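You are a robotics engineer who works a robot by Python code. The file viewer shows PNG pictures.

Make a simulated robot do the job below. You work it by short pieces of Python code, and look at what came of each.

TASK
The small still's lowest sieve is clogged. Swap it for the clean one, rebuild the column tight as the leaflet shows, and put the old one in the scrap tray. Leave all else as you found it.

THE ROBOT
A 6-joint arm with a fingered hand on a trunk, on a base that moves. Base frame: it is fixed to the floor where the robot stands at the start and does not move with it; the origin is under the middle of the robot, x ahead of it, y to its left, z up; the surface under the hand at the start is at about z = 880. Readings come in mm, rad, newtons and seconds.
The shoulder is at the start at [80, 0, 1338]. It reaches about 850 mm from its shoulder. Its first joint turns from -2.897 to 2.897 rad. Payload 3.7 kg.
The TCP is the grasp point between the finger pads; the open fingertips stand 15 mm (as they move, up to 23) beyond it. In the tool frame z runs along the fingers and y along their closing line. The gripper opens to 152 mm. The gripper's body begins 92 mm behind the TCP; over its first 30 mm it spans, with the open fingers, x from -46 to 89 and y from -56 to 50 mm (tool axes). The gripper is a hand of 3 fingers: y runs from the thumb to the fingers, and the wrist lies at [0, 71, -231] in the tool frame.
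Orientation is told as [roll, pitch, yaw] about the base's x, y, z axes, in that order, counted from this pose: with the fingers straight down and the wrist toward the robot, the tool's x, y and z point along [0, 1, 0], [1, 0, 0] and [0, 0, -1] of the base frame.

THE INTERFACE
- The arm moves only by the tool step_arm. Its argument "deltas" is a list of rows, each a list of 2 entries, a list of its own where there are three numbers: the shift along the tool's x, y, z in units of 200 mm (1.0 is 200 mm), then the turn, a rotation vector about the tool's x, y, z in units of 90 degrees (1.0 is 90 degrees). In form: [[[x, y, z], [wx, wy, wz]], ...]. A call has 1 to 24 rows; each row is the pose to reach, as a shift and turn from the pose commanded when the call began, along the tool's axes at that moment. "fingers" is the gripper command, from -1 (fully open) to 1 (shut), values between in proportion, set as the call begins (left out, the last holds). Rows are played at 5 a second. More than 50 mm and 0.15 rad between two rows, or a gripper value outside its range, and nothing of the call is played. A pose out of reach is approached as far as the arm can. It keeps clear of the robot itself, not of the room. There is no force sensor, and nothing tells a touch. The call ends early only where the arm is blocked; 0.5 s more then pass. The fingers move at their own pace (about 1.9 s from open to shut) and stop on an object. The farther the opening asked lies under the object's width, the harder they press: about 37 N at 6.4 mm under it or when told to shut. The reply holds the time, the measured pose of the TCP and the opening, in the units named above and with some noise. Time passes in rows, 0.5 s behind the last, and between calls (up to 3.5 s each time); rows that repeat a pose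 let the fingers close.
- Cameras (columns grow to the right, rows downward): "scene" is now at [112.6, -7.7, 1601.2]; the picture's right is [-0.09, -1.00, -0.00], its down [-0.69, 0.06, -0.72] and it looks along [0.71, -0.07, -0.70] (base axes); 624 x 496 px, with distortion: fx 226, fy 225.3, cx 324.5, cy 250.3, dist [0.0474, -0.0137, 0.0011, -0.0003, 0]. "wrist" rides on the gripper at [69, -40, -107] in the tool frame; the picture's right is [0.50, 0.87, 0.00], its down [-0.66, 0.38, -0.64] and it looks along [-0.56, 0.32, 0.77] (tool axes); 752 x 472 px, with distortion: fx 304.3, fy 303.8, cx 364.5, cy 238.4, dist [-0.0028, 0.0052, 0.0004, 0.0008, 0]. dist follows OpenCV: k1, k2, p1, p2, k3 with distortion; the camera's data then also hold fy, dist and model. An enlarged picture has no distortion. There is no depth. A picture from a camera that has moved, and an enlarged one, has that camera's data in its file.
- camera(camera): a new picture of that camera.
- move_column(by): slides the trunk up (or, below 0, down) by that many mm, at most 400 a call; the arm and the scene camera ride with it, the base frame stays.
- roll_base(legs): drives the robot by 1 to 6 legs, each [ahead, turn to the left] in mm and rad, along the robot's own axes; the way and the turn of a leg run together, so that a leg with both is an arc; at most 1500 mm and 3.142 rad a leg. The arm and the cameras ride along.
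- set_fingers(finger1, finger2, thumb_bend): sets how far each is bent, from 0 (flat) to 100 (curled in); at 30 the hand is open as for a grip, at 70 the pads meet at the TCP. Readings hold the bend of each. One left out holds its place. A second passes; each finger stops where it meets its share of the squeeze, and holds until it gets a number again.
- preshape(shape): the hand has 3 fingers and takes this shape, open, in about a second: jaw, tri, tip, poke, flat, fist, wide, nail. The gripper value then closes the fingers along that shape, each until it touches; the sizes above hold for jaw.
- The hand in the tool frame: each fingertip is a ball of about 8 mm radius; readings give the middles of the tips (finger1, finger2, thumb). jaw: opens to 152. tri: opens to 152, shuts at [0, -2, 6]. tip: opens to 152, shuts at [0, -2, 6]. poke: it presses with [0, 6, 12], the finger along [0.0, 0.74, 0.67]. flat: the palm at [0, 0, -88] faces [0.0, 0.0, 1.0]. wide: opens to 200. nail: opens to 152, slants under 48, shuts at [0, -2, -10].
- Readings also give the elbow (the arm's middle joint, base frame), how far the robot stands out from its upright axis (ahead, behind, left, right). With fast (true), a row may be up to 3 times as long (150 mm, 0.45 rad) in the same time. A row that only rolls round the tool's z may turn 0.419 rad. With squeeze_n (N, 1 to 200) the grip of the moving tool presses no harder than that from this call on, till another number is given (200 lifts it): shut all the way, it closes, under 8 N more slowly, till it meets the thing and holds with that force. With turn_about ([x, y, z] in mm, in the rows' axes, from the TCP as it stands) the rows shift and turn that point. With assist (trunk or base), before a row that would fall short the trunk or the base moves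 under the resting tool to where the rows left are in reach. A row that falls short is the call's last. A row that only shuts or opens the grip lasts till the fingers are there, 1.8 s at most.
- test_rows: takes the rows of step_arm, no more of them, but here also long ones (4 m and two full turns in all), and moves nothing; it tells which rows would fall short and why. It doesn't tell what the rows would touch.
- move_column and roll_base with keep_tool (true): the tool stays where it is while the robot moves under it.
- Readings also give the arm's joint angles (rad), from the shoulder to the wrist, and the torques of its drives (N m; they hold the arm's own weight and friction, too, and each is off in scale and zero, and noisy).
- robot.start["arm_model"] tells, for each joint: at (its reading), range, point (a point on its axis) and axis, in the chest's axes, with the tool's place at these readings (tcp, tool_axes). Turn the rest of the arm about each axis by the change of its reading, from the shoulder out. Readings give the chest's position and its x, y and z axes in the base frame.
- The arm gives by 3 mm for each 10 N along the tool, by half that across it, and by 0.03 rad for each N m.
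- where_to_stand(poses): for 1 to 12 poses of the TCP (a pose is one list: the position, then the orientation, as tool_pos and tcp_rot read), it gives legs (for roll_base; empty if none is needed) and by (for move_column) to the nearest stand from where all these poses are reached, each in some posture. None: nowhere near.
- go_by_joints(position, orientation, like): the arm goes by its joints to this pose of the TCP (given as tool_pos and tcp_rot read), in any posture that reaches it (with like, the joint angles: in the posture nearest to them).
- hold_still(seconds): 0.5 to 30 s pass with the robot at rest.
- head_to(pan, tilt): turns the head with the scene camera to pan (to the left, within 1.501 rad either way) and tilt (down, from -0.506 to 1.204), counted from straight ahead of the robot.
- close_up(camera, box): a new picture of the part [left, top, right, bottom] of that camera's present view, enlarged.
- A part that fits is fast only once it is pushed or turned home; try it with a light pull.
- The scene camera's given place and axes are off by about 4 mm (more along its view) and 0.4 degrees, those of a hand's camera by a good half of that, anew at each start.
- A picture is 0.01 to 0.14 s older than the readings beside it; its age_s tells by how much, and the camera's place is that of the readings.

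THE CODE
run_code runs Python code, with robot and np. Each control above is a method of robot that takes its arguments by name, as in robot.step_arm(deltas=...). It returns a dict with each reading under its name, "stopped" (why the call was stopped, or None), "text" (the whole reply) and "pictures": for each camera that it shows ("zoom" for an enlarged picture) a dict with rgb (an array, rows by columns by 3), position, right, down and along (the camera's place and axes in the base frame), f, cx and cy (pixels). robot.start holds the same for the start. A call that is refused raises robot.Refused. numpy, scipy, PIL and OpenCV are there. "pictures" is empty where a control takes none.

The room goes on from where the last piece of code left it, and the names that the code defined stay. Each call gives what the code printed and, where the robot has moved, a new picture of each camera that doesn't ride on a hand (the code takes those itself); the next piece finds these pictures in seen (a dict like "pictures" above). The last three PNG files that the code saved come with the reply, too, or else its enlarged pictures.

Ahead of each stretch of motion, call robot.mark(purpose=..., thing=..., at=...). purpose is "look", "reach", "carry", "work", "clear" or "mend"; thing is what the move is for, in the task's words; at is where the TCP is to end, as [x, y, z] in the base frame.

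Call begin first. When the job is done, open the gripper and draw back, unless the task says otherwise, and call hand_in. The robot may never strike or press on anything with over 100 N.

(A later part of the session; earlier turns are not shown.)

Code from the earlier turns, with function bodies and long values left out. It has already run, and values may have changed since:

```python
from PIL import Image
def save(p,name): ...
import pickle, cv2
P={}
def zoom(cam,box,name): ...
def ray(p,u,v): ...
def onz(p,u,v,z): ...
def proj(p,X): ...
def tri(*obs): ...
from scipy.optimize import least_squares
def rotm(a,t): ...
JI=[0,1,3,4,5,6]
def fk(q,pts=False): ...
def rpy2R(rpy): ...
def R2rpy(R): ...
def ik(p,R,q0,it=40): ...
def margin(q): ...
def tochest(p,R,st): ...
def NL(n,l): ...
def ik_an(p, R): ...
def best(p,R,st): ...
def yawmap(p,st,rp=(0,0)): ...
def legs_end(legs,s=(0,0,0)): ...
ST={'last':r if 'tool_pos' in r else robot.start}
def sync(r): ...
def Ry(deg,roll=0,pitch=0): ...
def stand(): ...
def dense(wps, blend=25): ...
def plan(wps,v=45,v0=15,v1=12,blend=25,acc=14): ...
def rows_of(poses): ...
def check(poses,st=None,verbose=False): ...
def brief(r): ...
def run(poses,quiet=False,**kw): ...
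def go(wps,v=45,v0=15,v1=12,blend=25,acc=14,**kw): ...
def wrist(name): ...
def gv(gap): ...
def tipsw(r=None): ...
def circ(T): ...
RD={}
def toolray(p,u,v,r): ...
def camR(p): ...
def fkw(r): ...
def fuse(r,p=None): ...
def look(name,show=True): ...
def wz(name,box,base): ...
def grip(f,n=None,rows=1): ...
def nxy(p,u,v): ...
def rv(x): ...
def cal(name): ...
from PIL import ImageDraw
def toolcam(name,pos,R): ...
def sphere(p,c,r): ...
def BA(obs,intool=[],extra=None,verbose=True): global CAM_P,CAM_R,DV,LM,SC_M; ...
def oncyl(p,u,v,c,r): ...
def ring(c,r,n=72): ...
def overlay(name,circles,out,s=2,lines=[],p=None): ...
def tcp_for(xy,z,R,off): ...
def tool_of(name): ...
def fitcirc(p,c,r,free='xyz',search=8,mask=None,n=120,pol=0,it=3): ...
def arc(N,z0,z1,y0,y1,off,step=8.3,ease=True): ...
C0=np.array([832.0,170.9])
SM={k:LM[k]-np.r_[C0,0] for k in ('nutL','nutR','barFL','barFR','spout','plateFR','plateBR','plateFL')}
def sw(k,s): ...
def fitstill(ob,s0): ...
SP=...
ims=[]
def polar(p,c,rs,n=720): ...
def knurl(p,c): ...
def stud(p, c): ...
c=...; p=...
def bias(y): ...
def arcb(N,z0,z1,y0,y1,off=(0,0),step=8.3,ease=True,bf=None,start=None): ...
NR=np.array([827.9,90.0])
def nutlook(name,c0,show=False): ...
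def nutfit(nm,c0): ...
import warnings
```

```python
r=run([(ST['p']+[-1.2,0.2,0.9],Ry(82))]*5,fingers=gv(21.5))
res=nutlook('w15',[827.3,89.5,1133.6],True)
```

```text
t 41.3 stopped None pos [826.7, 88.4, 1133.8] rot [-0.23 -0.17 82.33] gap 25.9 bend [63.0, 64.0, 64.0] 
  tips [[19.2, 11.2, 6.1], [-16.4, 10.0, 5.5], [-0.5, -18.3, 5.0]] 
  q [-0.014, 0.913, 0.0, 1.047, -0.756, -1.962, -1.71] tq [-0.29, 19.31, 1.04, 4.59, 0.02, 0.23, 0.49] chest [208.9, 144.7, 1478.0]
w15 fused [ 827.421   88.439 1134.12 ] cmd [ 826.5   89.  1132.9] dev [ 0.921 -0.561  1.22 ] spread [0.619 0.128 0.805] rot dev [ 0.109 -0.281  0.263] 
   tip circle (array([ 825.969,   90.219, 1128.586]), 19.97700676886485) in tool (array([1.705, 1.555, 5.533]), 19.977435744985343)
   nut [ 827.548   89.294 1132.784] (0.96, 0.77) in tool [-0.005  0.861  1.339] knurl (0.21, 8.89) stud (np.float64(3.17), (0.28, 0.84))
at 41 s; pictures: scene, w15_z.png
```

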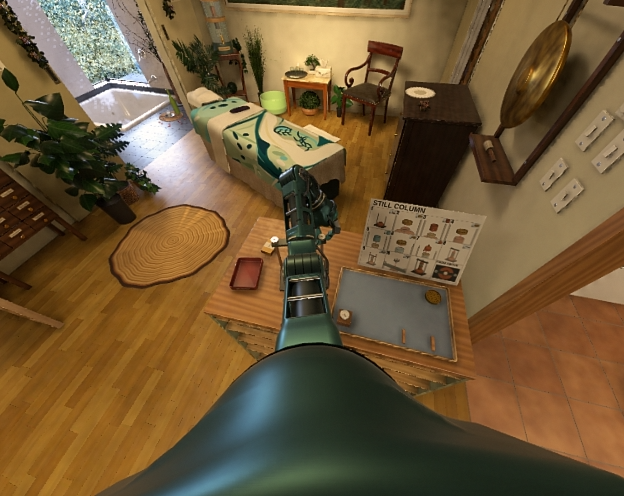

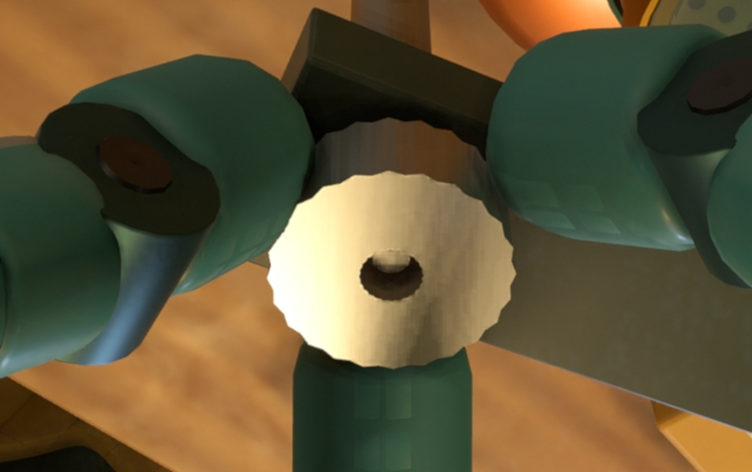

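```python
def bias(y): 
    u=(y-82)/78; return (1-u)*np.array([0.7,0.3,1.4])+u*np.array([1.0,-0.4,2.4])
NR=np.array([827.4,89.6])
r=run(arcb(NR,1134.3,1134.4,82,107,off=(0,0.5)))
res=nutlook('w16',[827.3,89.5,1133.6],True)
```

```text
t 42.8 stopped None pos [831.0, 83.6, 1134.6] rot [ -0.52   0.52 105.77] gap 24.4 bend [62.0, 65.0, 65.0] 
  tips [[20.4, 12.2, 5.7], [-16.5, 8.4, 6.6], [-0.1, -12.6, 1.6]] 
  q [-0.009, 0.815, 0.0, 1.258, -0.698, -1.787, -2.082] tq [-3.69, 14.16, 1.5, 3.99, 1.17, -1.56, -0.46] chest [211.9, 142.5, 1479.4]
w16 fused [ 831.864   83.683 1135.17 ] cmd [ 826.75    89.046 1132.679] dev [ 5.114 -5.363  2.491] spread [0.799 0.34  0.508] rot dev [-0.35  -0.598 -1.238] 
   tip circle (array([ 827.948,   89.039, 1130.503]), 18.987538989403507) in tool (array([2.369, 6.232, 4.633]), 18.993083044132064)
   nut [ 827.608   88.767 1133.293] (1.0, 0.74) in tool [2.73  6.065 1.801] knurl (0.178, 13.7) stud (np.float64(3.15), (0.24, 1.0))
at 43 s; pictures: scene, w16_z.png
```

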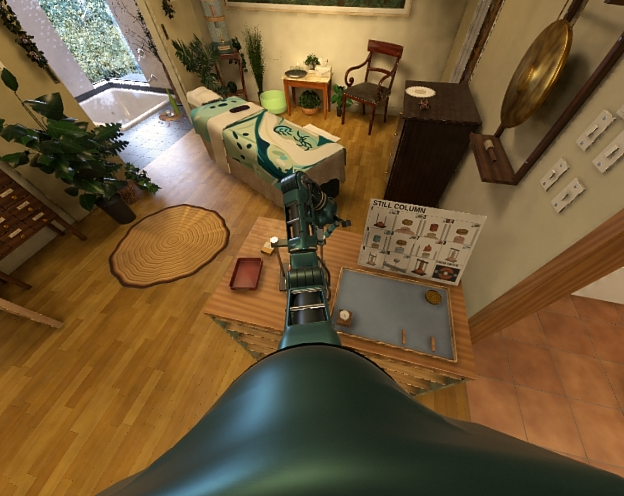

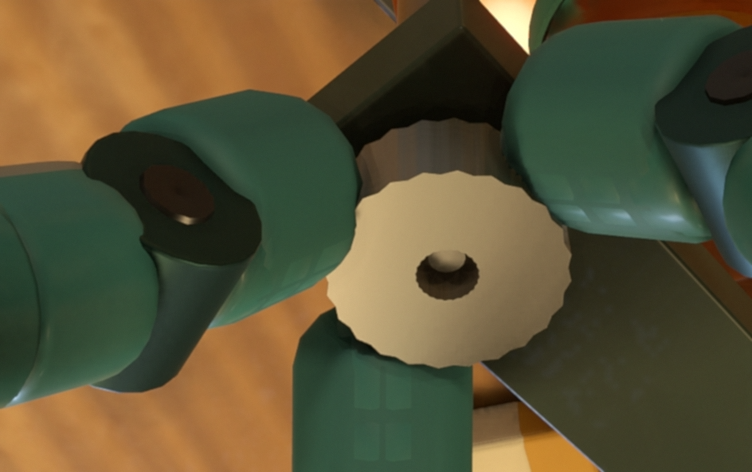

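```python
robot.mark(purpose='mend',thing='right nut',at=[828,90,1134])
r=grip(gv(38))
res=nutlook('w17',[827.3,89.5,1133.6],False)
r=robot.set_fingers(finger1=65.5,finger2=65.5,thumb_bend=64.2);ST['last']=r;brief(r)
res=nutlook('w18',[827.3,89.5,1133.6],True)
```

```text
t 44.0 stopped None pos [827.4, 89.4, 1132.3] rot [ -0.11   0.4  107.03] gap 38.4 bend [60.0, 60.0, 60.0] 
  tips [[23.9, 13.9, 7.1], [-23.6, 14.4, 5.9], [0.1, -27.8, 6.3]] 
  q [-0.014, 0.805, 0.0, 1.271, -0.691, -1.785, -2.098] tq [0.85, 17.54, 0.93, 4.63, -0.48, 0.33, 0.31] chest [208.9, 145.0, 1480.6]
w17 fused [ 827.393   89.428 1133.244] cmd [ 826.75    89.046 1132.679] dev [0.643 0.382 0.564] spread [0.366 0.027 1.162] rot dev [-0.305 -0.273  0.029] 
   tip circle (array([ 827.456,   89.298, 1126.809]), 27.697329520363205) in tool (array([-0.   , -0.101,  6.433]), 27.699107860440886)
   nut [ 827.331   89.412 1133.454] (1.09, 0.78) in tool [ 0.063  0.001 -0.211] knurl (0.23, 13.44) stud (np.float64(3.13), (0.22, 0.98))
t 45.1 stopped None pos [829.5, 90.5, 1135.6] rot [ -0.8    0.34 106.74] gap 20.0 bend [63.0, 62.0, 64.0] 
  tips [[17.6, 9.8, 7.3], [-17.7, 10.5, 10.5], [0.1, -19.9, 5.4]] 
  q [-0.014, 0.808, 0.0, 1.274, -0.688, -1.787, -2.093] tq [2.36, 13.72, 1.06, 3.17, -0.87, -0.46, -0.16] chest [207.7, 145.6, 1479.4]
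w18 fused [ 828.755   90.121 1136.134] cmd [ 826.75    89.046 1132.679] dev [2.005 1.075 3.455] spread [0.982 0.489 0.453] rot dev [-0.087 -0.815 -0.219] 
   tip circle (array([ 829.015,   90.496, 1128.401]), 20.217115610444075) in tool (array([-0.245,  0.309,  7.733]), 20.2120395588234)
   nut [ 826.771   88.304 1133.084] (1.03, 0.76) in tool [ 2.464 -1.15   3.024] knurl (0.218, 13.45) stud (np.float64(3.14), (0.23, 1.0))
at 45 s; pictures: scene, w18_z.png
```

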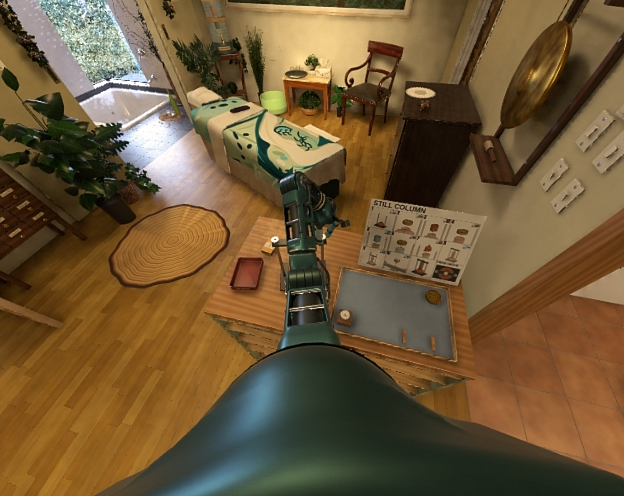

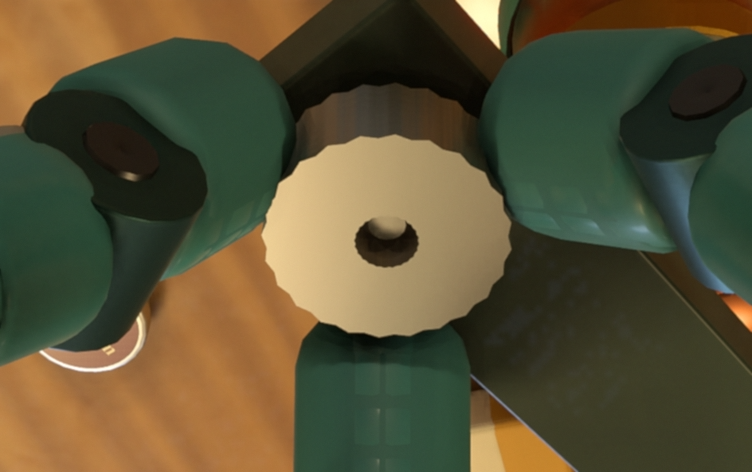

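```python
robot.mark(purpose='work',thing='right nut',at=[828,90,1134])
r=run(arcb([827.8,89.7],1135,1135.1,107,129.5,off=(0.5,0)))
res=nutlook('w19',[827.3,89.5,1133.6],True)
```

```text
!! t: 46.4
tool_pos: [833.3, 87.3, 1138.8]
tcp_rot: [-0.011, 0.021, 2.242]
finger_gap: 25.5
shape: fingers
bend: [59.0, 61.0, 64.0]
fingertips: [[23.2, 13.3, 8.8], [-18.5, 10.9, 11.0], [0.1, -19.9, 5.4]]
joint angles: [0.01, 0.744, 0.0, 1.419, -0.538, -1.644, -2.424]
joint torques: [-0.52, 11.31, 1.64, 2.14, 0.46, -2.06, -0.67]
elbow: [544.2, 145.6, 1248.9]
joints allow a turn about the tool's z of: [0.873, -0.524]
trunk travel left (down, up): [-840.0, 0.0]
robot x, y, heading: [211.4, 145.9, 0.011]
stands out: [674.0, 268.0, 304.0, 304.0]
chest position: [210.6, 144.8, 1479.7]
chest axes: [[1.0, 0.0085, -0.0013], [-0.0085, 1.0, 0.0004], [0.0013, -0.0003, 1.0]]
head pan, tilt: [-0.12, 0.92]
w19 fused [ 833.562   87.154 1139.422] cmd [ 833.3   87.3 1138.8] dev [ 0.262 -0.146  0.622] spread [0.685 0.167 0.469] rot dev [-0.016  0.002 -0.037] 
   tip circle (array([ 829.724,   87.518, 1130.976]), 22.844936552918266) in tool (array([2.885, 2.798, 8.4  ]), 22.86855487739706)
   nut [ 824.541   89.018 1134.881] (1.01, 0.74) in tool [5.957 7.161 4.325] knurl (0.225, 11.88) stud (np.float64(3.27), (0.24, 1.0))
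at 46 s; pictures: scene, w19_z.png
```

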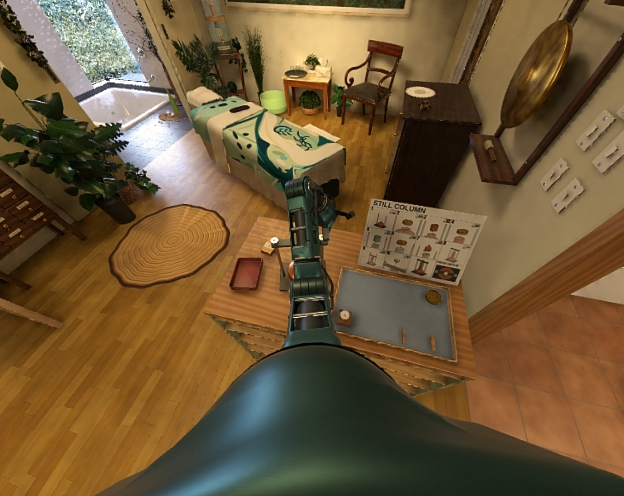

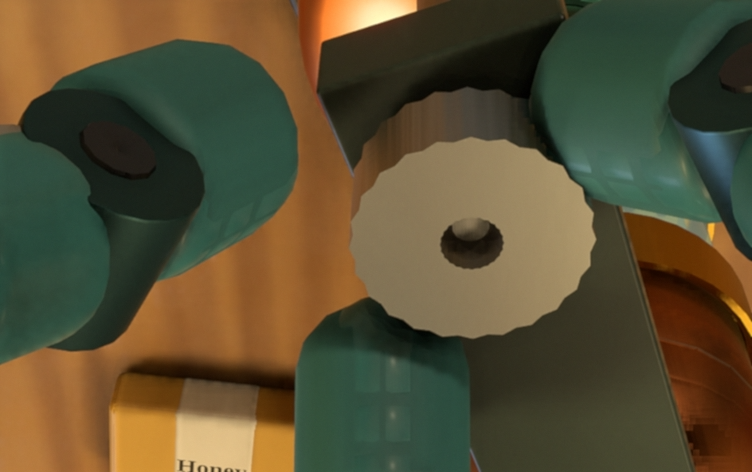

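```python
ST['p']=tcp_for([827.8,89.7],1135.1,Ry(129.5),(0.5,0))-bias(129.5);ST['R']=Ry(129.5)
robot.mark(purpose='mend',thing='right nut',at=[828,90,1134])
r=grip(gv(42))
res=nutlook('w20',[826,89.5,1133.6],True)
def wrench(r,r0,at):
    q=np.array(r['joint angles']);p,R,o,a=fk(q,True);C=np.array(r['chest axes']).T;o=o@C.T+r['chest position'];a=a@C.T
    J=np.vstack([np.cross(a,(np.array(at)-o)/1000).T,a.T]);dt=(np.array(r['joint torques'])-np.array(r0['joint torques']))[JI]
    sg=np.array([.5,.9,.5,.15,.15,.07]);A=np.vstack([J.T/sg[:,None],np.diag([0,0,0,1/.15,1/.15,0])[3:5]])
    w=np.linalg.lstsq(A,np.r_[dt/sg,0,0],rcond=None)[0];return w,np.sqrt(np.diag(np.linalg.inv(A.T@A)))
print('w19',wrench(RD['w19'],RD['w20'],[825,89,1129]))
print('w18',wrench(RD['w18'],RD['w17'],[827,89,1129]))
print('w16',wrench(RD['w16'],RD['w17'],[827,89,1129]))
print('w15',wrench(RD['w15'],RD['w14'],[827,89,1129]))
print('w12',wrench(RD['w12'],RD['w13'],[827,89,1129]))
print('w11',wrench(RD['w11'],RD['w10'],[832,89,1129]))
save(P['w20'],'w20.png')
```

```text
t 47.9 stopped None pos [831.7, 86.9, 1135.1] rot [ -0.34   0.74 128.97] gap 48.1 bend [59.0, 56.0, 59.0] 
  tips [[26.1, 15.5, 5.1], [-30.8, 18.9, 4.7], [-0.1, -29.4, 5.6]] 
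  q [0.012, 0.74, 0.0, 1.414, -0.531, -1.641, -2.429] tq [-0.16, 15.08, 1.79, 3.95, -0.09, -1.5, -0.35] chest [211.5, 144.6, 1479.6]
w20 fused [ 832.405   87.657 1135.38 ] cmd [ 827.303   90.144 1133.091] dev [ 5.102 -2.487  2.289] spread [0.779 0.661 0.348] rot dev [-0.378 -0.711 -0.599] 
   tip circle (array([ 833.401,   91.609, 1130.235]), 32.072659687575296) in tool (array([-3.227,  2.519,  5.133]), 32.07173978758826)
   nut [ 827.187   88.927 1134.281] (0.91, 0.79) in tool [3.269 4.278 1.026] knurl (0.224, 11.55) stud (np.float64(3.26), (0.21, 1.0))
w19 (array([-1.575,  0.437, -6.014,  0.021, -0.002,  0.329]), array([0.889, 0.679, 1.364, 0.135, 0.148, 0.102]))
w18 (array([-3.7  , -2.574, -4.142, -0.004, -0.01 ,  0.07 ]), array([0.848, 0.696, 1.311, 0.134, 0.148, 0.1  ]))
w16 (array([-7.557,  8.173,  0.003, -0.041, -0.025,  0.369]), array([0.842, 0.693, 1.316, 0.134, 0.148, 0.1  ]))
w15 (array([ 1.942,  2.271, -1.28 , -0.021,  0.011, -0.022]), array([0.826, 0.695, 1.27 , 0.132, 0.149, 0.1  ]))
w12 (array([-5.983, -7.216, -7.296, -0.032, -0.02 ,  0.212]), array([0.962, 0.637, 1.409, 0.134, 0.148, 0.102]))
w11 (array([ 2.89 ,  2.329,  0.013, -0.111, -0.023, -0.081]), array([0.813, 0.683, 1.265, 0.132, 0.149, 0.1  ]))
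at 48 s; pictures: scene, w20_z.png, w20.png
```

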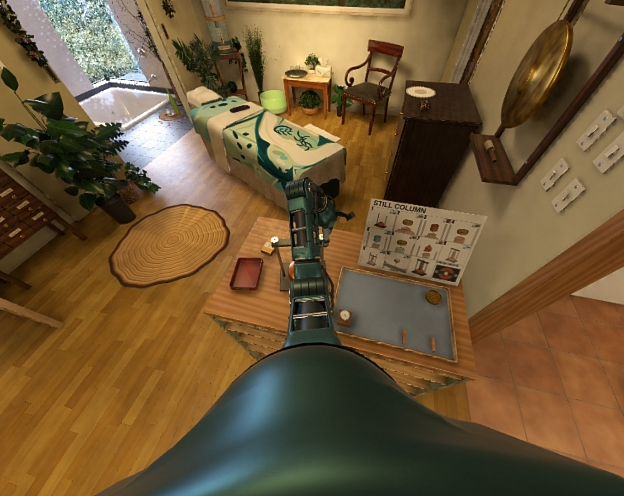

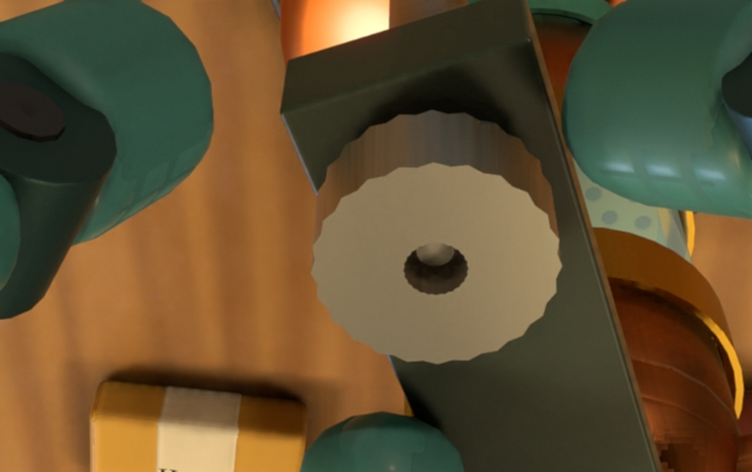

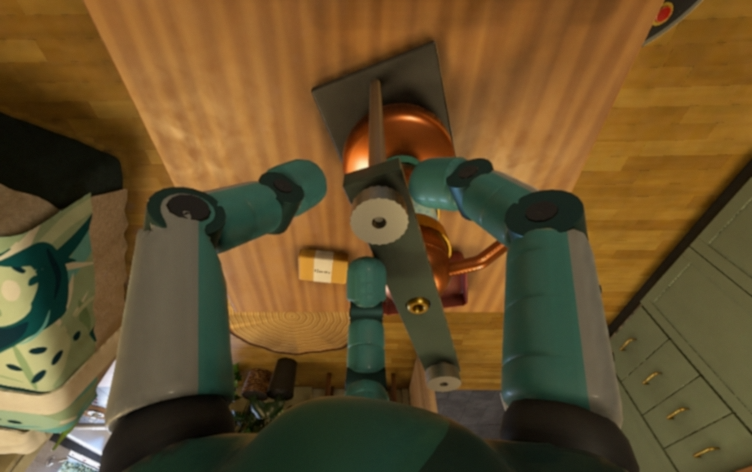

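```python
r=robot.hold_still(seconds=0.5);ST['last']=r;brief(r)
res=nutlook('w21',[827,89.5,1133.6],True)
save(P['w21'],'w21.png')
p=zoom('scene',[285,222,335,262],'s4_top')
print(tipsw())
```

```text
t 48.4 stopped None pos [833.0, 88.3, 1136.4] rot [ -0.46   0.74 128.97] gap 44.7 bend [59.0, 57.0, 59.0] 
  tips [[26.1, 15.5, 5.1], [-28.8, 16.8, 5.8], [-0.1, -29.4, 5.6]] 
  q [0.01, 0.742, 0.0, 1.415, -0.525, -1.641, -2.429] tq [1.51, 13.12, 1.0, 3.78, -0.59, -1.67, -0.7] chest [211.3, 145.2, 1479.4]
w21 fused [ 833.448   89.788 1136.226] cmd [ 827.303   90.144 1133.091] dev [ 6.145 -0.357  3.135] spread [0.632 1.06  0.142] rot dev [-0.217 -0.848 -0.445] 
   tip circle (array([ 833.819,   92.096, 1130.723]), 31.06583171328033) in tool (array([-1.694,  1.624,  5.5  ]), 31.06512553566628)
   nut [ 827.493   89.166 1133.806] (0.96, 0.82) in tool [5.037 3.298 2.334] knurl (0.234, 11.69) stud (np.float64(3.26), (0.24, 1.0))
[[ 803.037   83.906 1130.89 ]
 [ 844.906  119.446 1130.613]
 [ 851.648   65.48  1131.184]]
at 48 s; pictures: scene, w21_z.png, w21.png, s4_top.png
```

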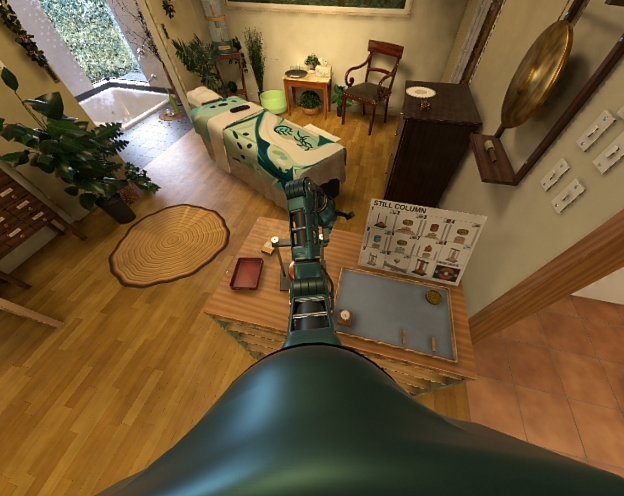

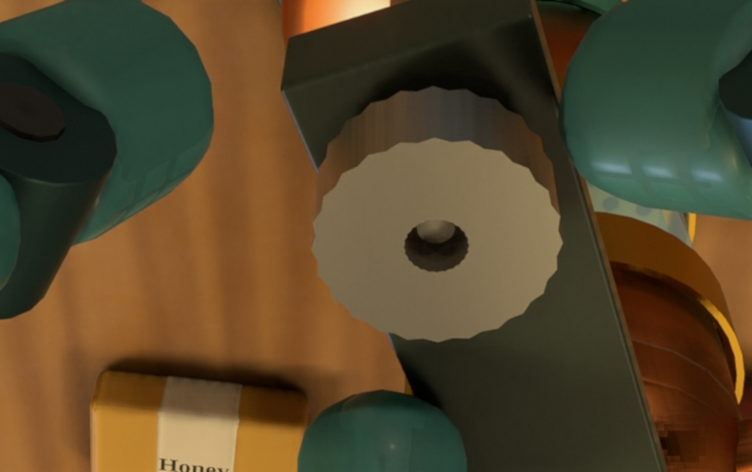

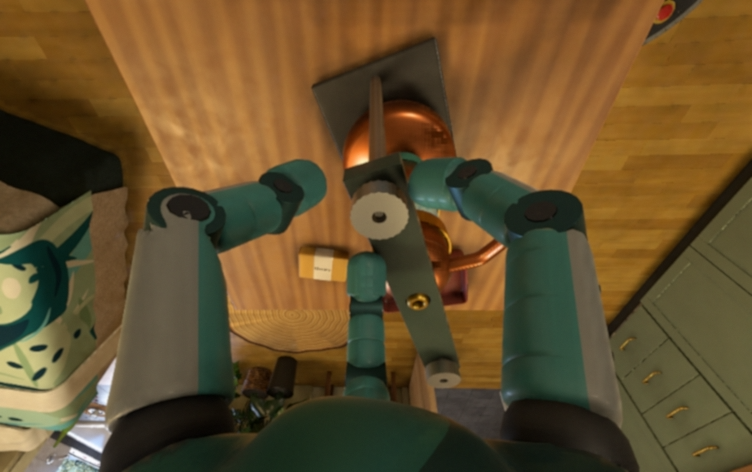

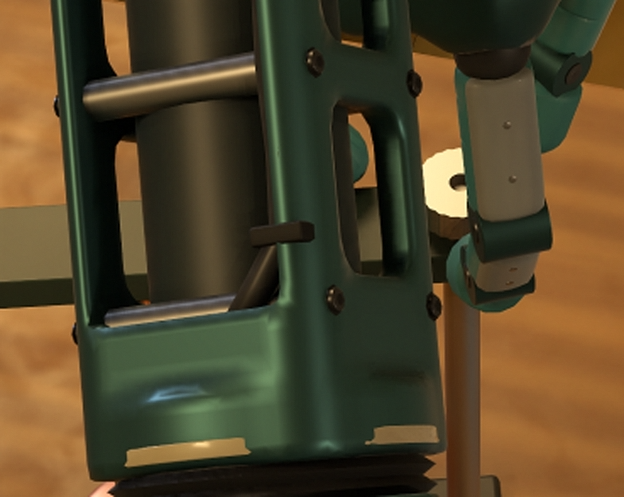

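```python
base=np.array([1.0,17.3,0,4.8,-0.38,0.4,0.35])
def pointforce(r,at,base):
    q=np.array(r['joint angles']);p,R,o,a=fk(q,True);C=np.array(r['chest axes']).T;o=o@C.T+r['chest position'];a=a@C.T
    J=np.cross(a,(np.array(at)-o)/1000);dt=(np.array(r['joint torques'])-base)[JI];sg=np.array([.45,.8,.45,.13,.13,.06])
    F,rs=np.linalg.lstsq(J/sg[:,None],dt/sg,rcond=None)[:2];return F,rs
for nm in ('w19','w20','w21'):
    T=tipsw(RD[nm])
    for k,n in enumerate(('f1','f2','th')): print(nm,n,pointforce(RD[nm],T[k]-[0,0,8],base))
wz('w21_b',[335,225,435,325],'w21')
p=cal('w21_b')
s=[829.7,171.2,np.radians(-1.6)]
for nm,uv in (('FR',(533,14)),('BR',(282,91))): print(nm,[onz(cal('w21_z'),*uv,z) for z in (1117,1119,1121)])
print('bot',onz(cal('w21_z'),288,39,1108))
print(proj(p,tipsw()[1]),sphere(p,tipsw()[1],8).min(0))
```

```text
w19 f1 (array([-11.253,   2.239,  -3.229]), array([74.976]))
w19 f2 (array([-10.16 ,   3.097,  -4.255]), array([12.464]))
w19 th (array([-10.811,   2.839,  -3.427]), array([78.341]))
w20 f1 (array([-8.777,  2.045,  2.091]), array([18.167]))
w20 f2 (array([-8.261,  2.132,  1.076]), array([1.086]))
w20 th (array([-9.141,  2.568,  1.945]), array([27.519]))
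w21 f1 (array([-10.16 ,  -0.905,   0.401]), array([25.718]))
w21 f2 (array([-9.683, -0.495, -0.29 ]), array([1.634]))
w21 th (array([-10.44 ,  -0.308,   0.604]), array([65.147]))
FR [array([ 812.004,   76.149, 1117.   ]), array([ 811.856,   75.15 , 1119.   ]), array([ 811.709,   74.151, 1121.   ])]
BR [array([ 840.221,   75.391, 1117.   ]), array([ 839.624,   74.404, 1119.   ]), array([ 839.027,   73.418, 1121.   ])]
bot [ 839.59    73.939 1108.   ]
[[289.025 197.116]] [216.978 125.158]
at 48 s; pictures: w21_b.png
```

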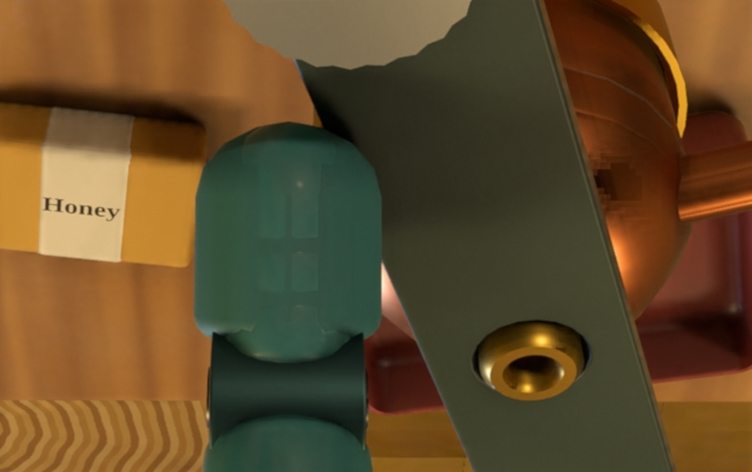

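```python
wz('w21_t',[245,140,345,220],'w21');wz('w21_f',[395,135,495,215],'w21')
r=RD['w21']
for nm,k,out in (('w21_t',2,'a.png'),('w21_f',0,'b.png')):
    p=toolcam(nm,CAM_P,CAM_R);im=Image.fromarray(P[nm]['rgb']);dr=ImageDraw.Draw(im);t=np.array(r['fingertips'][k])
    dr.line([tuple(x) for x in sphere(p,t.copy(),8)],fill='yellow')
    er=np.r_[t[:2]/np.linalg.norm(t[:2]),0]
    for d in (-5,0,5,10):
        for z in (0,5,10,15):
            u=proj(p,t+er*d+[0,0,z])[0];dr.ellipse([u[0]-2,u[1]-2,u[0]+2,u[1]+2],fill='red');dr.text((u[0]+3,u[1]),f'{d},{z}',fill='white')
    im.save(out)
p=zoom('scene',[305,225,335,255],'s4_f')
print(proj(cal('s4_f'),tipsw()))
```

```text
[[379.007 284.441]
 [204.323 156.317]
 [435.442 113.795]]
at 48 s; pictures: a.png, b.png, s4_f.png
```

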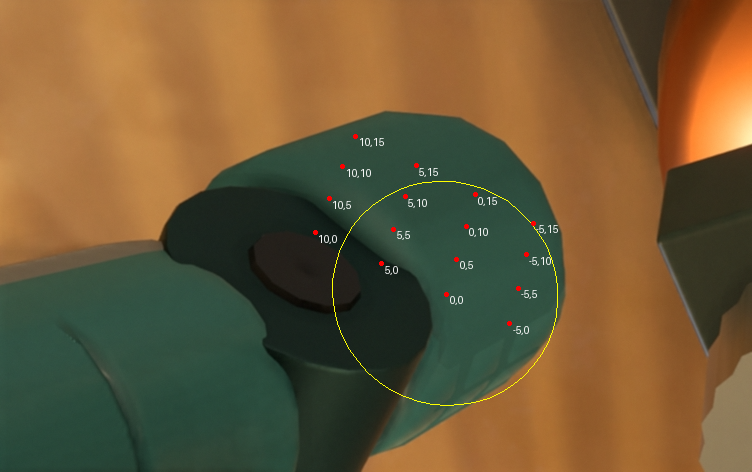

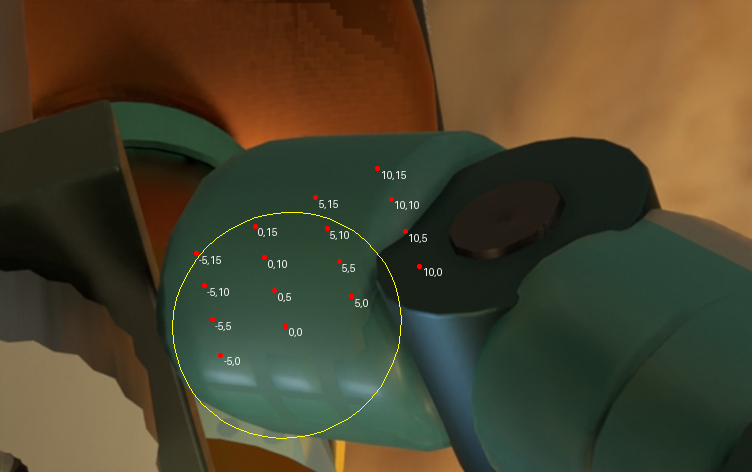

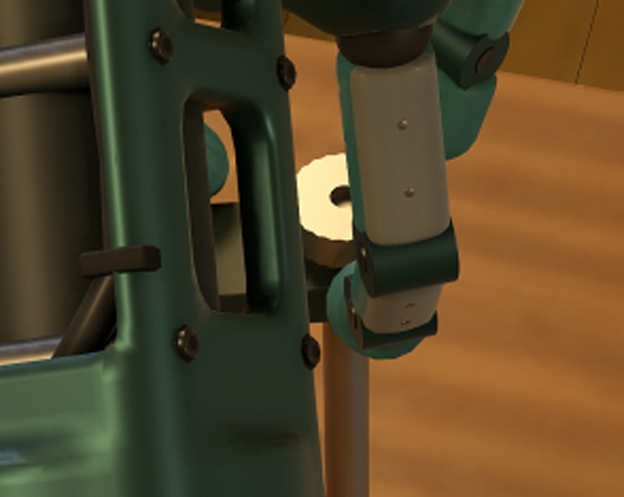

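```python
p0=ST['p'].copy();R=Ry(129.5)
r=run([(p0+[3,0,1],R),(p0+[5.5,0,3],R),(p0+[5,0,6],R),(p0+[2,0,8],R),(p0+[-0.5,-0.5,8],R)])
res=nutlook('w22',[827.5,89.2,1133.6])
print('f2',pointforce(r,tipsw()[1]-[0,0,8],base))
r=grip(gv(35))
r=run([(p0+[-0.5,-0.5,4],R),(p0+[-0.5,-0.5,1.5],R),(p0+[-0.5,-0.5,-0.5],R)])
res=nutlook('w23',[827.5,89.2,1133.6],True)
print('f2',pointforce(r,tipsw()[1]-[0,0,8],base),tipsw())
```

```text
t 49.7 stopped None pos [828.5, 88.6, 1143.5] rot [ -0.06   0.4  129.43] gap 42.8 bend [59.0, 59.0, 59.0] 
  tips [[26.1, 15.5, 5.1], [-25.2, 13.7, 5.8], [-0.1, -29.4, 5.6]] 
  q [0.012, 0.747, 0.0, 1.435, -0.524, -1.669, -2.456] tq [0.72, 17.47, 1.46, 4.45, -0.47, 0.38, 0.31] chest [208.9, 145.2, 1478.5]
w22 fused [ 827.814   88.532 1143.447] cmd [ 826.803   89.644 1141.091] dev [ 1.011 -1.113  2.356] spread [0.763 0.33  0.367] rot dev [-0.277 -0.263 -0.016] 
   tip circle (array([ 827.049,   87.953, 1137.947]), 29.495005515308076) in tool (array([0.96 , 0.076, 5.5  ]), 29.49482877277799)
   nut [ 826.867   88.741 1133.303] (0.77, 0.79) in tool [ 0.602  0.831 10.138] knurl (0.23, 11.59) stud (np.float64(3.26), (0.13, 1.0))
f2 (array([-0.169, -0.154, -0.197]), array([1.467]))
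t 50.8 stopped None pos [826.9, 89.2, 1144.8] rot [  0.     0.29 129.49] gap 34.6 bend [60.0, 60.0, 61.0] 
  tips [[22.5, 12.6, 7.1], [-22.9, 13.3, 6.8], [-0.1, -26.3, 6.0]] 
  q [0.014, 0.747, 0.0, 1.435, -0.524, -1.669, -2.456] tq [0.79, 17.13, 1.4, 4.27, -0.42, 0.45, 0.42] chest [208.5, 145.2, 1478.4]
t 51.7 stopped None pos [827.9, 90.1, 1136.2] rot [ -0.34   0.46 129.55] gap 35.5 bend [61.0, 61.0, 60.0] 
  tips [[22.3, 12.5, 6.5], [-21.6, 13.1, 4.7], [-0.1, -26.3, 6.0]] 
  q [0.012, 0.737, 0.0, 1.424, -0.522, -1.648, -2.44] tq [1.52, 14.68, 0.81, 3.16, -0.35, 0.1, 0.24] chest [208.3, 145.1, 1479.5]
w23 fused [ 828.127   90.065 1137.186] cmd [ 826.803   89.644 1132.591] dev [1.324 0.421 4.595] spread [0.386 0.571 0.778] rot dev [-0.142 -0.571 -0.021] 
   tip circle (array([ 828.436,   89.491, 1131.453]), 25.710638459189557) in tool (array([ 0.167, -0.588,  5.733]), 25.713211058133)
   nut [ 827.74    89.352 1133.961] (0.98, 0.78) in tool [ 0.772 -0.278  3.223] knurl (0.229, 11.59) stud (np.float64(3.28), (0.24, 1.0))
f2 (array([-0.039, -0.565, -5.243]), array([0.464])) [[ 802.81    85.525 1129.467]
 [ 836.26   113.943 1131.525]
 [ 844.78    69.87  1130.411]]
at 52 s; pictures: scene, w23_z.png
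```

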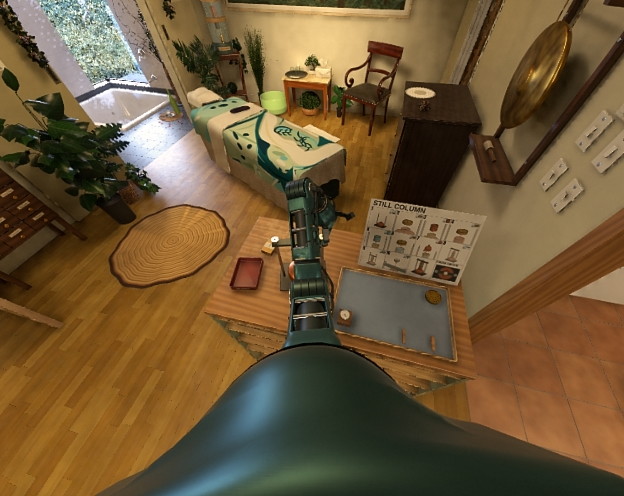

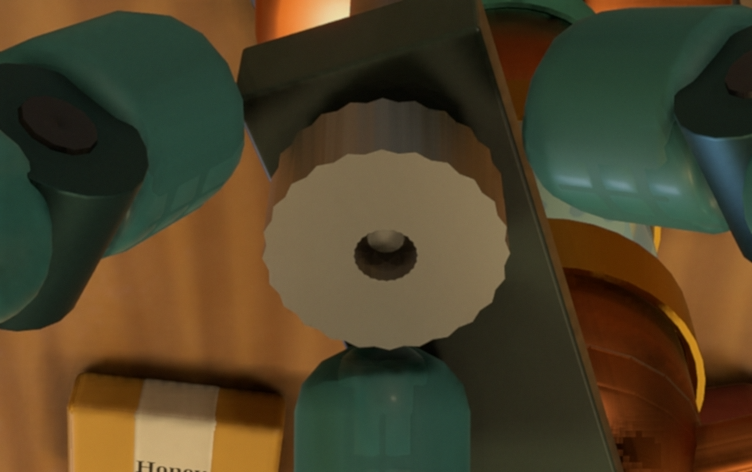

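```python
data={'w14_z':dict(nut=(392.5,272),BR=(224,246),FR=(314,60),FRb=(315,2)),
'w21_z':dict(nut=(436.5,246),BR=(282,91),FR=(533,14),BRb=(288,39)),
'w23_z':dict(nut=(385.5,256),BR=(243,103),FR=(478,28),BRb=(244,49)),
'w13_z':dict(nut=(426,285),BR=(319,78),FR=(557,118),BRb=(323,28),FRb=(555,69)),
'w20_z':dict(nut=(436,268),BR=(281,112),FR=(530,38),BRb=(287,60)),
'w16_z':dict(nut=(447,274),FR=(464,29)),
'w10_z':dict(nut=(379.5,247),BR=(262,238),FR=(324,81),FRb=(329,49))}
cams={n:cal(n) for n in data};keys=['BR','FR','BRb','FRb']
nc={n:nutfit(n,onz(cams[n],*data[n]['nut'],1133.5))[0] for n in data}
for k in keys:
    A=np.zeros((3,3));b=np.zeros(3);L=[]
    for n in data:
        if k in data[n] and n!='w10_z':
            o,d=ray(cams[n],*data[n][k]);o=o-nc[n];M=np.eye(3)-np.outer(d,d);A+=M;b+=M@o;L.append((o,M))
    X=np.linalg.solve(A,b);print(k,X,[round(float(np.linalg.norm(M@(X-o))),2) for o,M in L])
```

```text
nut [ 827.005   89.165 1133.78 ] (0.95, 0.71) in tool [ 1.501  0.064 -0.308] knurl (0.225, 9.07) stud (np.float64(3.14), (0.32, 0.88))
   nut [ 827.484   89.136 1133.854] (1.0, 0.79) in tool [5.063 3.28  2.286] knurl (0.234, 11.69) stud (np.float64(3.26), (0.25, 1.0))
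   nut [ 827.756   89.383 1133.913] (0.89, 0.78) in tool [ 0.74  -0.263  3.27 ] knurl (0.229, 11.59) stud (np.float64(3.28), (0.25, 1.0))
   nut [ 827.961   89.997 1134.109] (0.95, 0.79) in tool [-0.939  5.711  4.005] knurl (0.2, 9.01) stud (np.float64(3.13), (0.48, 0.68))
   nut [ 827.185   88.924 1134.287] (0.97, 0.79) in tool [3.273 4.277 1.02 ] knurl (0.224, 11.55) stud (np.float64(3.27), (0.22, 1.0))
   nut [ 827.626   88.782 1133.26 ] (1.02, 0.72) in tool [2.709 6.075 1.834] knurl (0.177, 13.7) stud (np.float64(3.15), (0.23, 1.0))
   nut [ 832.716   89.121 1132.897] (0.73, 0.93) in tool [-0.149 -0.32  21.357] knurl (0.221, 0.21) stud (np.float64(2.93), (0.28, 0.88))
BR [ 12.746 -14.709 -14.63 ] [1.28, 0.65, 1.42, 1.6, 0.77]
FR [-14.383 -13.8   -15.004] [2.32, 1.23, 0.92, 2.05, 1.09, 0.87]
BRb [ 14.067 -11.96  -32.706] [0.16, 0.23, 0.62, 0.25]
FRb [-12.921 -14.481 -25.522] [0.09, 0.09]
at 52 s; pictures: none, as the robot has not moved
```

```python
NR=np.array([827.4,89.3]);ZN=1133.6
p0=ST['p'].copy()
ps=[(tcp_for(NR,ZN+6.6,Ry(129.5),(0,0))-bias(129.5),Ry(129.5))]
ST_save=ST['p'].copy();ST['p']=ps[0][0].copy();ps+=arcb(NR,ZN+6.6,ZN+6.6,129.5,82);ST['p']=ST_save
robot.mark(purpose='work',thing='right nut',at=[827,89,1140])
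r=run(ps,fingers=gv(36))
res=nutlook('w24',[827.5,89.2,1133.6])
r=grip(gv(21.5))
res=nutlook('w25',[827.5,89.2,1133.6],True)
r=run(arcb(NR,ZN+6.6,ZN+6.7,82,119.5,off=(0,0.4)))
res=nutlook('w26',[827.5,89.2,1133.6],True)
```

```text
t 53.6 stopped None pos [827.1, 89.9, 1141.4] rot [-0.29  0.11 81.88] gap 35.1 bend [61.0, 61.0, 60.0] 
  tips [[22.3, 12.5, 6.5], [-22.8, 12.3, 5.9], [-0.1, -26.3, 6.0]] 
  q [-0.017, 0.918, 0.0, 1.058, -0.766, -1.981, -1.717] tq [1.47, 18.37, 1.34, 4.58, -0.48, 0.1, 0.26] chest [208.9, 146.1, 1479.8]
w24 fused [ 826.446   89.952 1141.133] cmd [ 826.7   89.  1138.8] dev [-0.254  0.952  2.333] spread [0.471 0.517 0.253] rot dev [-0.158 -0.22  -0.172] 
   tip circle (array([ 826.608,   89.53 , 1135.002]), 25.9190001825667) in tool (array([-0.193, -0.38 ,  6.133]), 25.920025922130424)
   nut [ 826.797   88.853 1133.861] (0.88, 0.79) in tool [-0.473 -1.021  7.276] knurl (0.207, 11.57) stud (np.float64(3.34), (0.28, 0.86))
t 54.9 stopped None pos [825.9, 89.5, 1139.9] rot [-0.23  0.11 81.99] gap 25.1 bend [66.0, 65.0, 63.0] 
  tips [[15.0, 8.8, 5.2], [-16.3, 9.4, 4.8], [-0.5, -19.2, 5.3]] 
  q [-0.016, 0.918, 0.0, 1.058, -0.764, -1.977, -1.719] tq [0.75, 19.53, 1.14, 5.45, -0.72, 0.33, 0.42] chest [209.0, 146.1, 1479.8]
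w25 fused [ 826.445   89.361 1140.485] cmd [ 826.7   89.  1138.8] dev [-0.255  0.361  1.685] spread [0.387 0.794 0.417] rot dev [-0.125 -0.238 -0.004] 
   tip circle (array([ 827.196,   88.517, 1135.388]), 18.4801246921732) in tool (array([-0.838, -0.723,  5.1  ]), 18.480543740886617)
   nut [ 827.266   88.659 1133.822] (1.04, 0.47) in tool [-0.881 -0.57   6.668] knurl (0.139, 14.49) stud (np.float64(3.34), (0.27, 0.8))
t 56.6 stopped None pos [825.5, 89.1, 1139.8] rot [  0.     0.23 119.86] gap 24.9 bend [66.0, 65.0, 63.0] 
  tips [[15.0, 8.8, 5.2], [-16.3, 9.4, 4.8], [-0.5, -19.2, 5.3]] 
  q [0.0, 0.77, 0.0, 1.37, -0.604, -1.716, -2.304] tq [1.46, 18.14, 1.16, 5.89, -0.54, 0.87, 0.52] chest [207.6, 145.8, 1479.1]
w26 fused [ 825.755   89.355 1140.118] cmd [ 826.753   88.988 1138.419] dev [-0.998  0.367  1.699] spread [0.282 0.24  0.35 ] rot dev [-0.169 -0.155  0.346] 
   tip circle (array([ 826.856,   89.13 , 1135.02 ]), 18.480788547424076) in tool (array([-0.838, -0.723,  5.1  ]), 18.480543740886617)
   nut [ 826.695   89.511 1133.524] (1.12, 0.49) in tool [-0.888 -0.307  6.596] knurl (0.151, 6.9) stud (np.float64(3.39), (0.23, 1.0))
at 57 s; pictures: scene, w25_z.png, w26_z.png
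```

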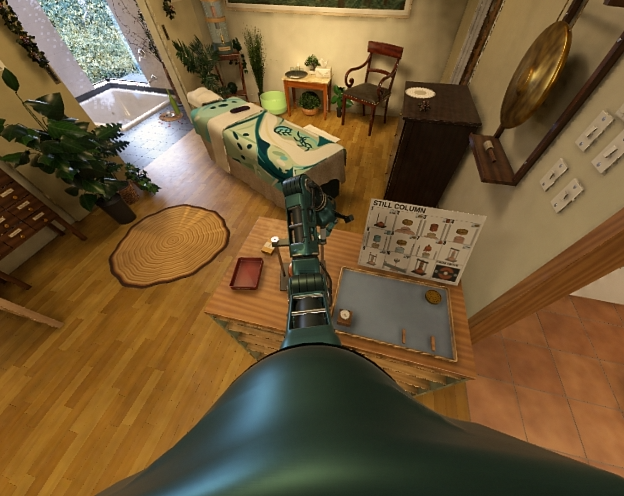

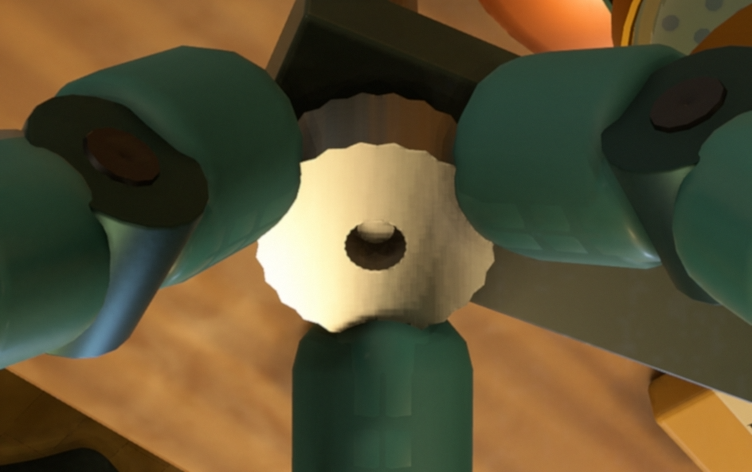

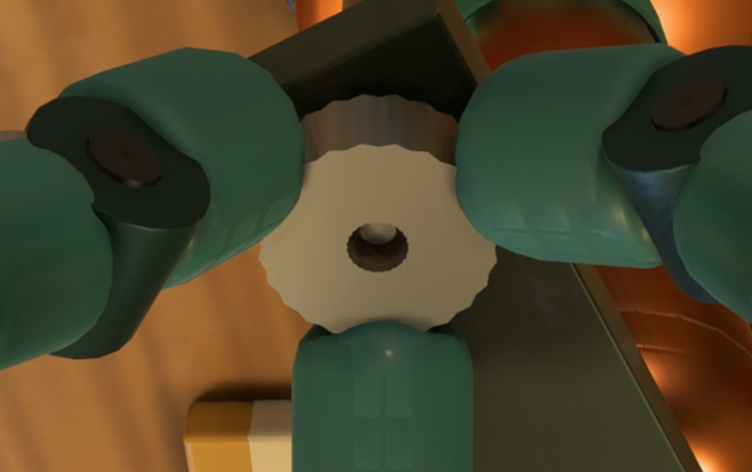

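```python
import io,contextlib
def quiet(f,*a,**k):
    with contextlib.redirect_stdout(io.StringIO()): return f(*a,**k)
CNT=[100]
def nl(c0,show=False,tag=''):
    CNT[0]+=1;nm=f'w{CNT[0]}';c,tl,ph,sd=quiet(nutlook,nm,c0,show);r=ST['last']
    print(tag,nm,'yaw %.1f'%(np.degrees(r['tcp_rot'][2])%360),'nut',c.round(1),'tool',tl.round(1),'ph',ph,'stud',sd,'gap',r['finger_gap'],'dev',(P[nm]['tp']-ST['p']).round(1),'tq',r['joint torques'][1],r['joint torques'][5:],'t',r['t'])
    return c,tl,ph,sd
def roll(y0,y1,lead=0,step=21,**kw):
    n=int(np.ceil(abs(y1-y0)/step));ys=[y0]*lead+list(np.linspace(y0,y1,n+1)[1:])
    rows=[[[0,0,0],[0,0,float(-(y-y0)/90)]] for y in ys]
    r=robot.step_arm(deltas=rows,**kw);ST['last']=r;ST['R']=Ry(y1)
    if r['stopped'] or abs((np.degrees(r['tcp_rot'][2])-y1+180)%360-180)>4: print('!!',r['text']);raise RuntimeError('roll fell short')
    return r
r=run(arcb(NR,ZN+6.7,ZN+6.0,119.5,162,off=(-0.5,0)),quiet=True);c=nl([827,89.3,1133.8],tag='end')[0]
r=roll(162,78,lead=2,fingers=gv(34));nl(c,tag='back')
r=roll(78,162,lead=4,fingers=gv(23));nl(c,True,tag='end')
```

```text
end w101 yaw 162.2 nut [ 827.3   89.7 1134. ] tool [-0.6 -0.3  5.8] ph 5.55 stud 3.54 gap 25.6 dev [ 0.6 -0.   2.6] tq 17.15 [1.11, 0.52] t 58.5
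back w102 yaw 77.8 nut [ 827.2   88.2 1134.9] tool [-0.3 -0.7  4.9] ph 5.43 stud 3.53 gap 34.7 dev [ 0.8 -0.2  2.6] tq 19.01 [-0.13, 0.3] t 60.8
end w103 yaw 162.3 nut [ 826.6   90.  1133.6] tool [-0.4  0.   5. ] ph 4.41 stud 3.82 gap 26.5 dev [0.2 0.4 1.4] tq 17.03 [0.6, 0.44] t 63.5
at 63 s; pictures: scene, w103_z.png
```

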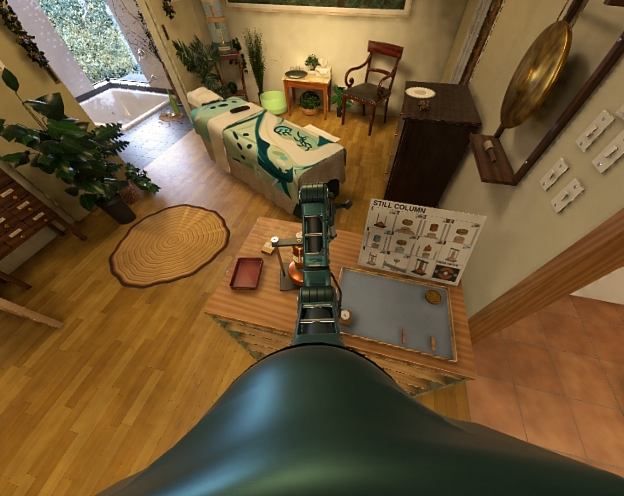

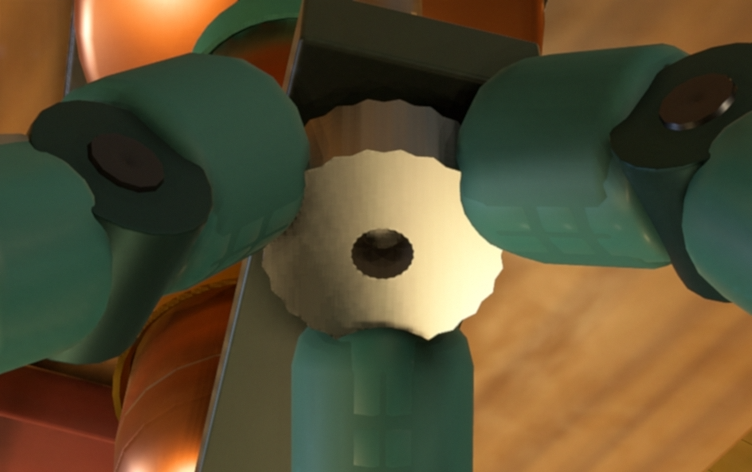

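```python
c=np.array([827,89.3,1134.2]);HIST=[]
for i in range(5):
    r=roll(162,78,lead=2,fingers=gv(34))
    r=roll(78,162,lead=4,fingers=gv(23));o=nl(c,i==4,tag=f'end{i}');HIST.append(o)
    if np.abs(o[1][:2]).max()>3 or not 2<o[1][2]<8: break
```

```text
end0 w104 yaw 162.2 nut [ 826.9   89.5 1133.8] tool [-0.3  0.5  4.1] ph 1.37 stud 3.99 gap 24.9 dev [ 1.  -0.1  0.6] tq 17.3 [1.07, 0.45] t 68.3
end1 w105 yaw 162.3 nut [ 827.2   89.9 1134.6] tool [ 0.4 -1.7  3.1] ph 8.94 stud 4.21 gap 26.9 dev [-0.6  1.6  0.5] tq 18.59 [1.44, 0.15] t 73.8
end2 w106 yaw 162.3 nut [ 826.4   89.7 1135.4] tool [-0.1 -0.   3.6] ph 0.52 stud 4.45 gap 25.9 dev [0.1 0.4 1.8] tq 17.37 [0.96, 0.34] t 78.2
end3 w107 yaw 162.1 nut [ 826.7   89.1 1134.9] tool [-0.4 -0.4  3.9] ph 8.95 stud 4.69 gap 24.8 dev [-0.1 -0.4  1.6] tq 17.4 [1.42, 0.48] t 83.0
end4 w108 yaw 162.2 nut [ 826.4   89.2 1135.5] tool [-0.6 -0.   3.5] ph 5.37 stud 4.93 gap 24.2 dev [-0.  -0.5  1.9] tq 16.47 [0.86, 0.52] t 87.6
at 88 s; pictures: scene, w108_z.png
```

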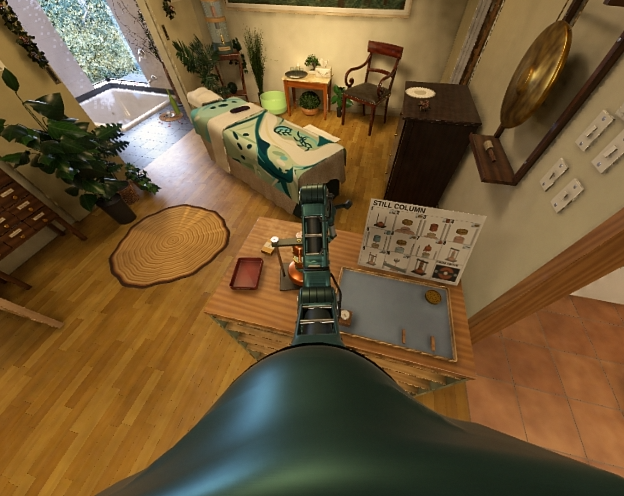

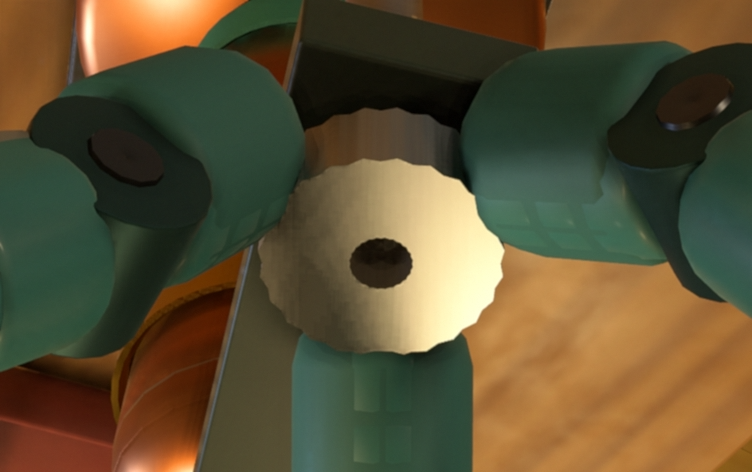

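```python
def barz(nm,c,side=-1,th=np.radians(-1.6)):
    # height of the nut's top over the lower edge of the bar's near end
    p=cal(nm);g=cv2.GaussianBlur(p['rgb'].astype(np.float32),(0,0),0.8);Rz=rotm(np.array([0,0,1.]),th)
    dz=np.arange(22,42,0.05);xs=np.linspace(-10,10,21)
    X=np.array([[c+Rz@[x,side*14.2,-d] for x in xs] for d in dz]);uv=proj(p,X.reshape(-1,3)).reshape(len(dz),-1,2).astype(np.float32)
    v=cv2.remap(g,uv[...,0],uv[...,1],cv2.INTER_LINEAR,borderMode=cv2.BORDER_REPLICATE)
    d=np.median(np.linalg.norm(v[8:]-v[:-8],axis=2),axis=1);return round(float(dz[4:-4][d.argmax()]),2),round(float(d.max()))
def nutlook(name,c0,show=False):
    look(name,False);p=robot.close_up(camera='wrist',box=[305,140,425,260])['pictures']['zoom']
    for k in ('tp','tR','cmd'): p[k]=P[name][k]
    P[name+'_z']=p
    if show: save(p,name+'_z.png')
    return nutfit(name+'_z',c0)
o=nl(c+[0,0,1],False,'before');print(barz(f'w{CNT[0]}_z',o[0]))
r=run([(ST['p']+[0,0,2.0],ST['R'])],quiet=True)
o=nl(c+[0,0,1.5],True,'pull');print(barz(f'w{CNT[0]}_z',o[0]))
```

```text
before w109 yaw 162.2 nut [ 826.4   89.2 1135.6] tool [-0.6 -0.1  3.5] ph 5.45 stud 4.9 gap 24.2 dev [-0.  -0.5  1.9] tq 16.47 [0.86, 0.52] t 87.6
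(29.45, 17)
pull w110 yaw 162.0 nut [ 826.2   89.2 1135.3] tool [-0.5  0.4  4.2] ph 5.35 stud 4.94 gap 24.4 dev [ 0.2 -0.6  0.4] tq 18.89 [1.42, 0.57] t 88.3
(29.45, 18)
at 88 s; pictures: scene, w110_z.png
```

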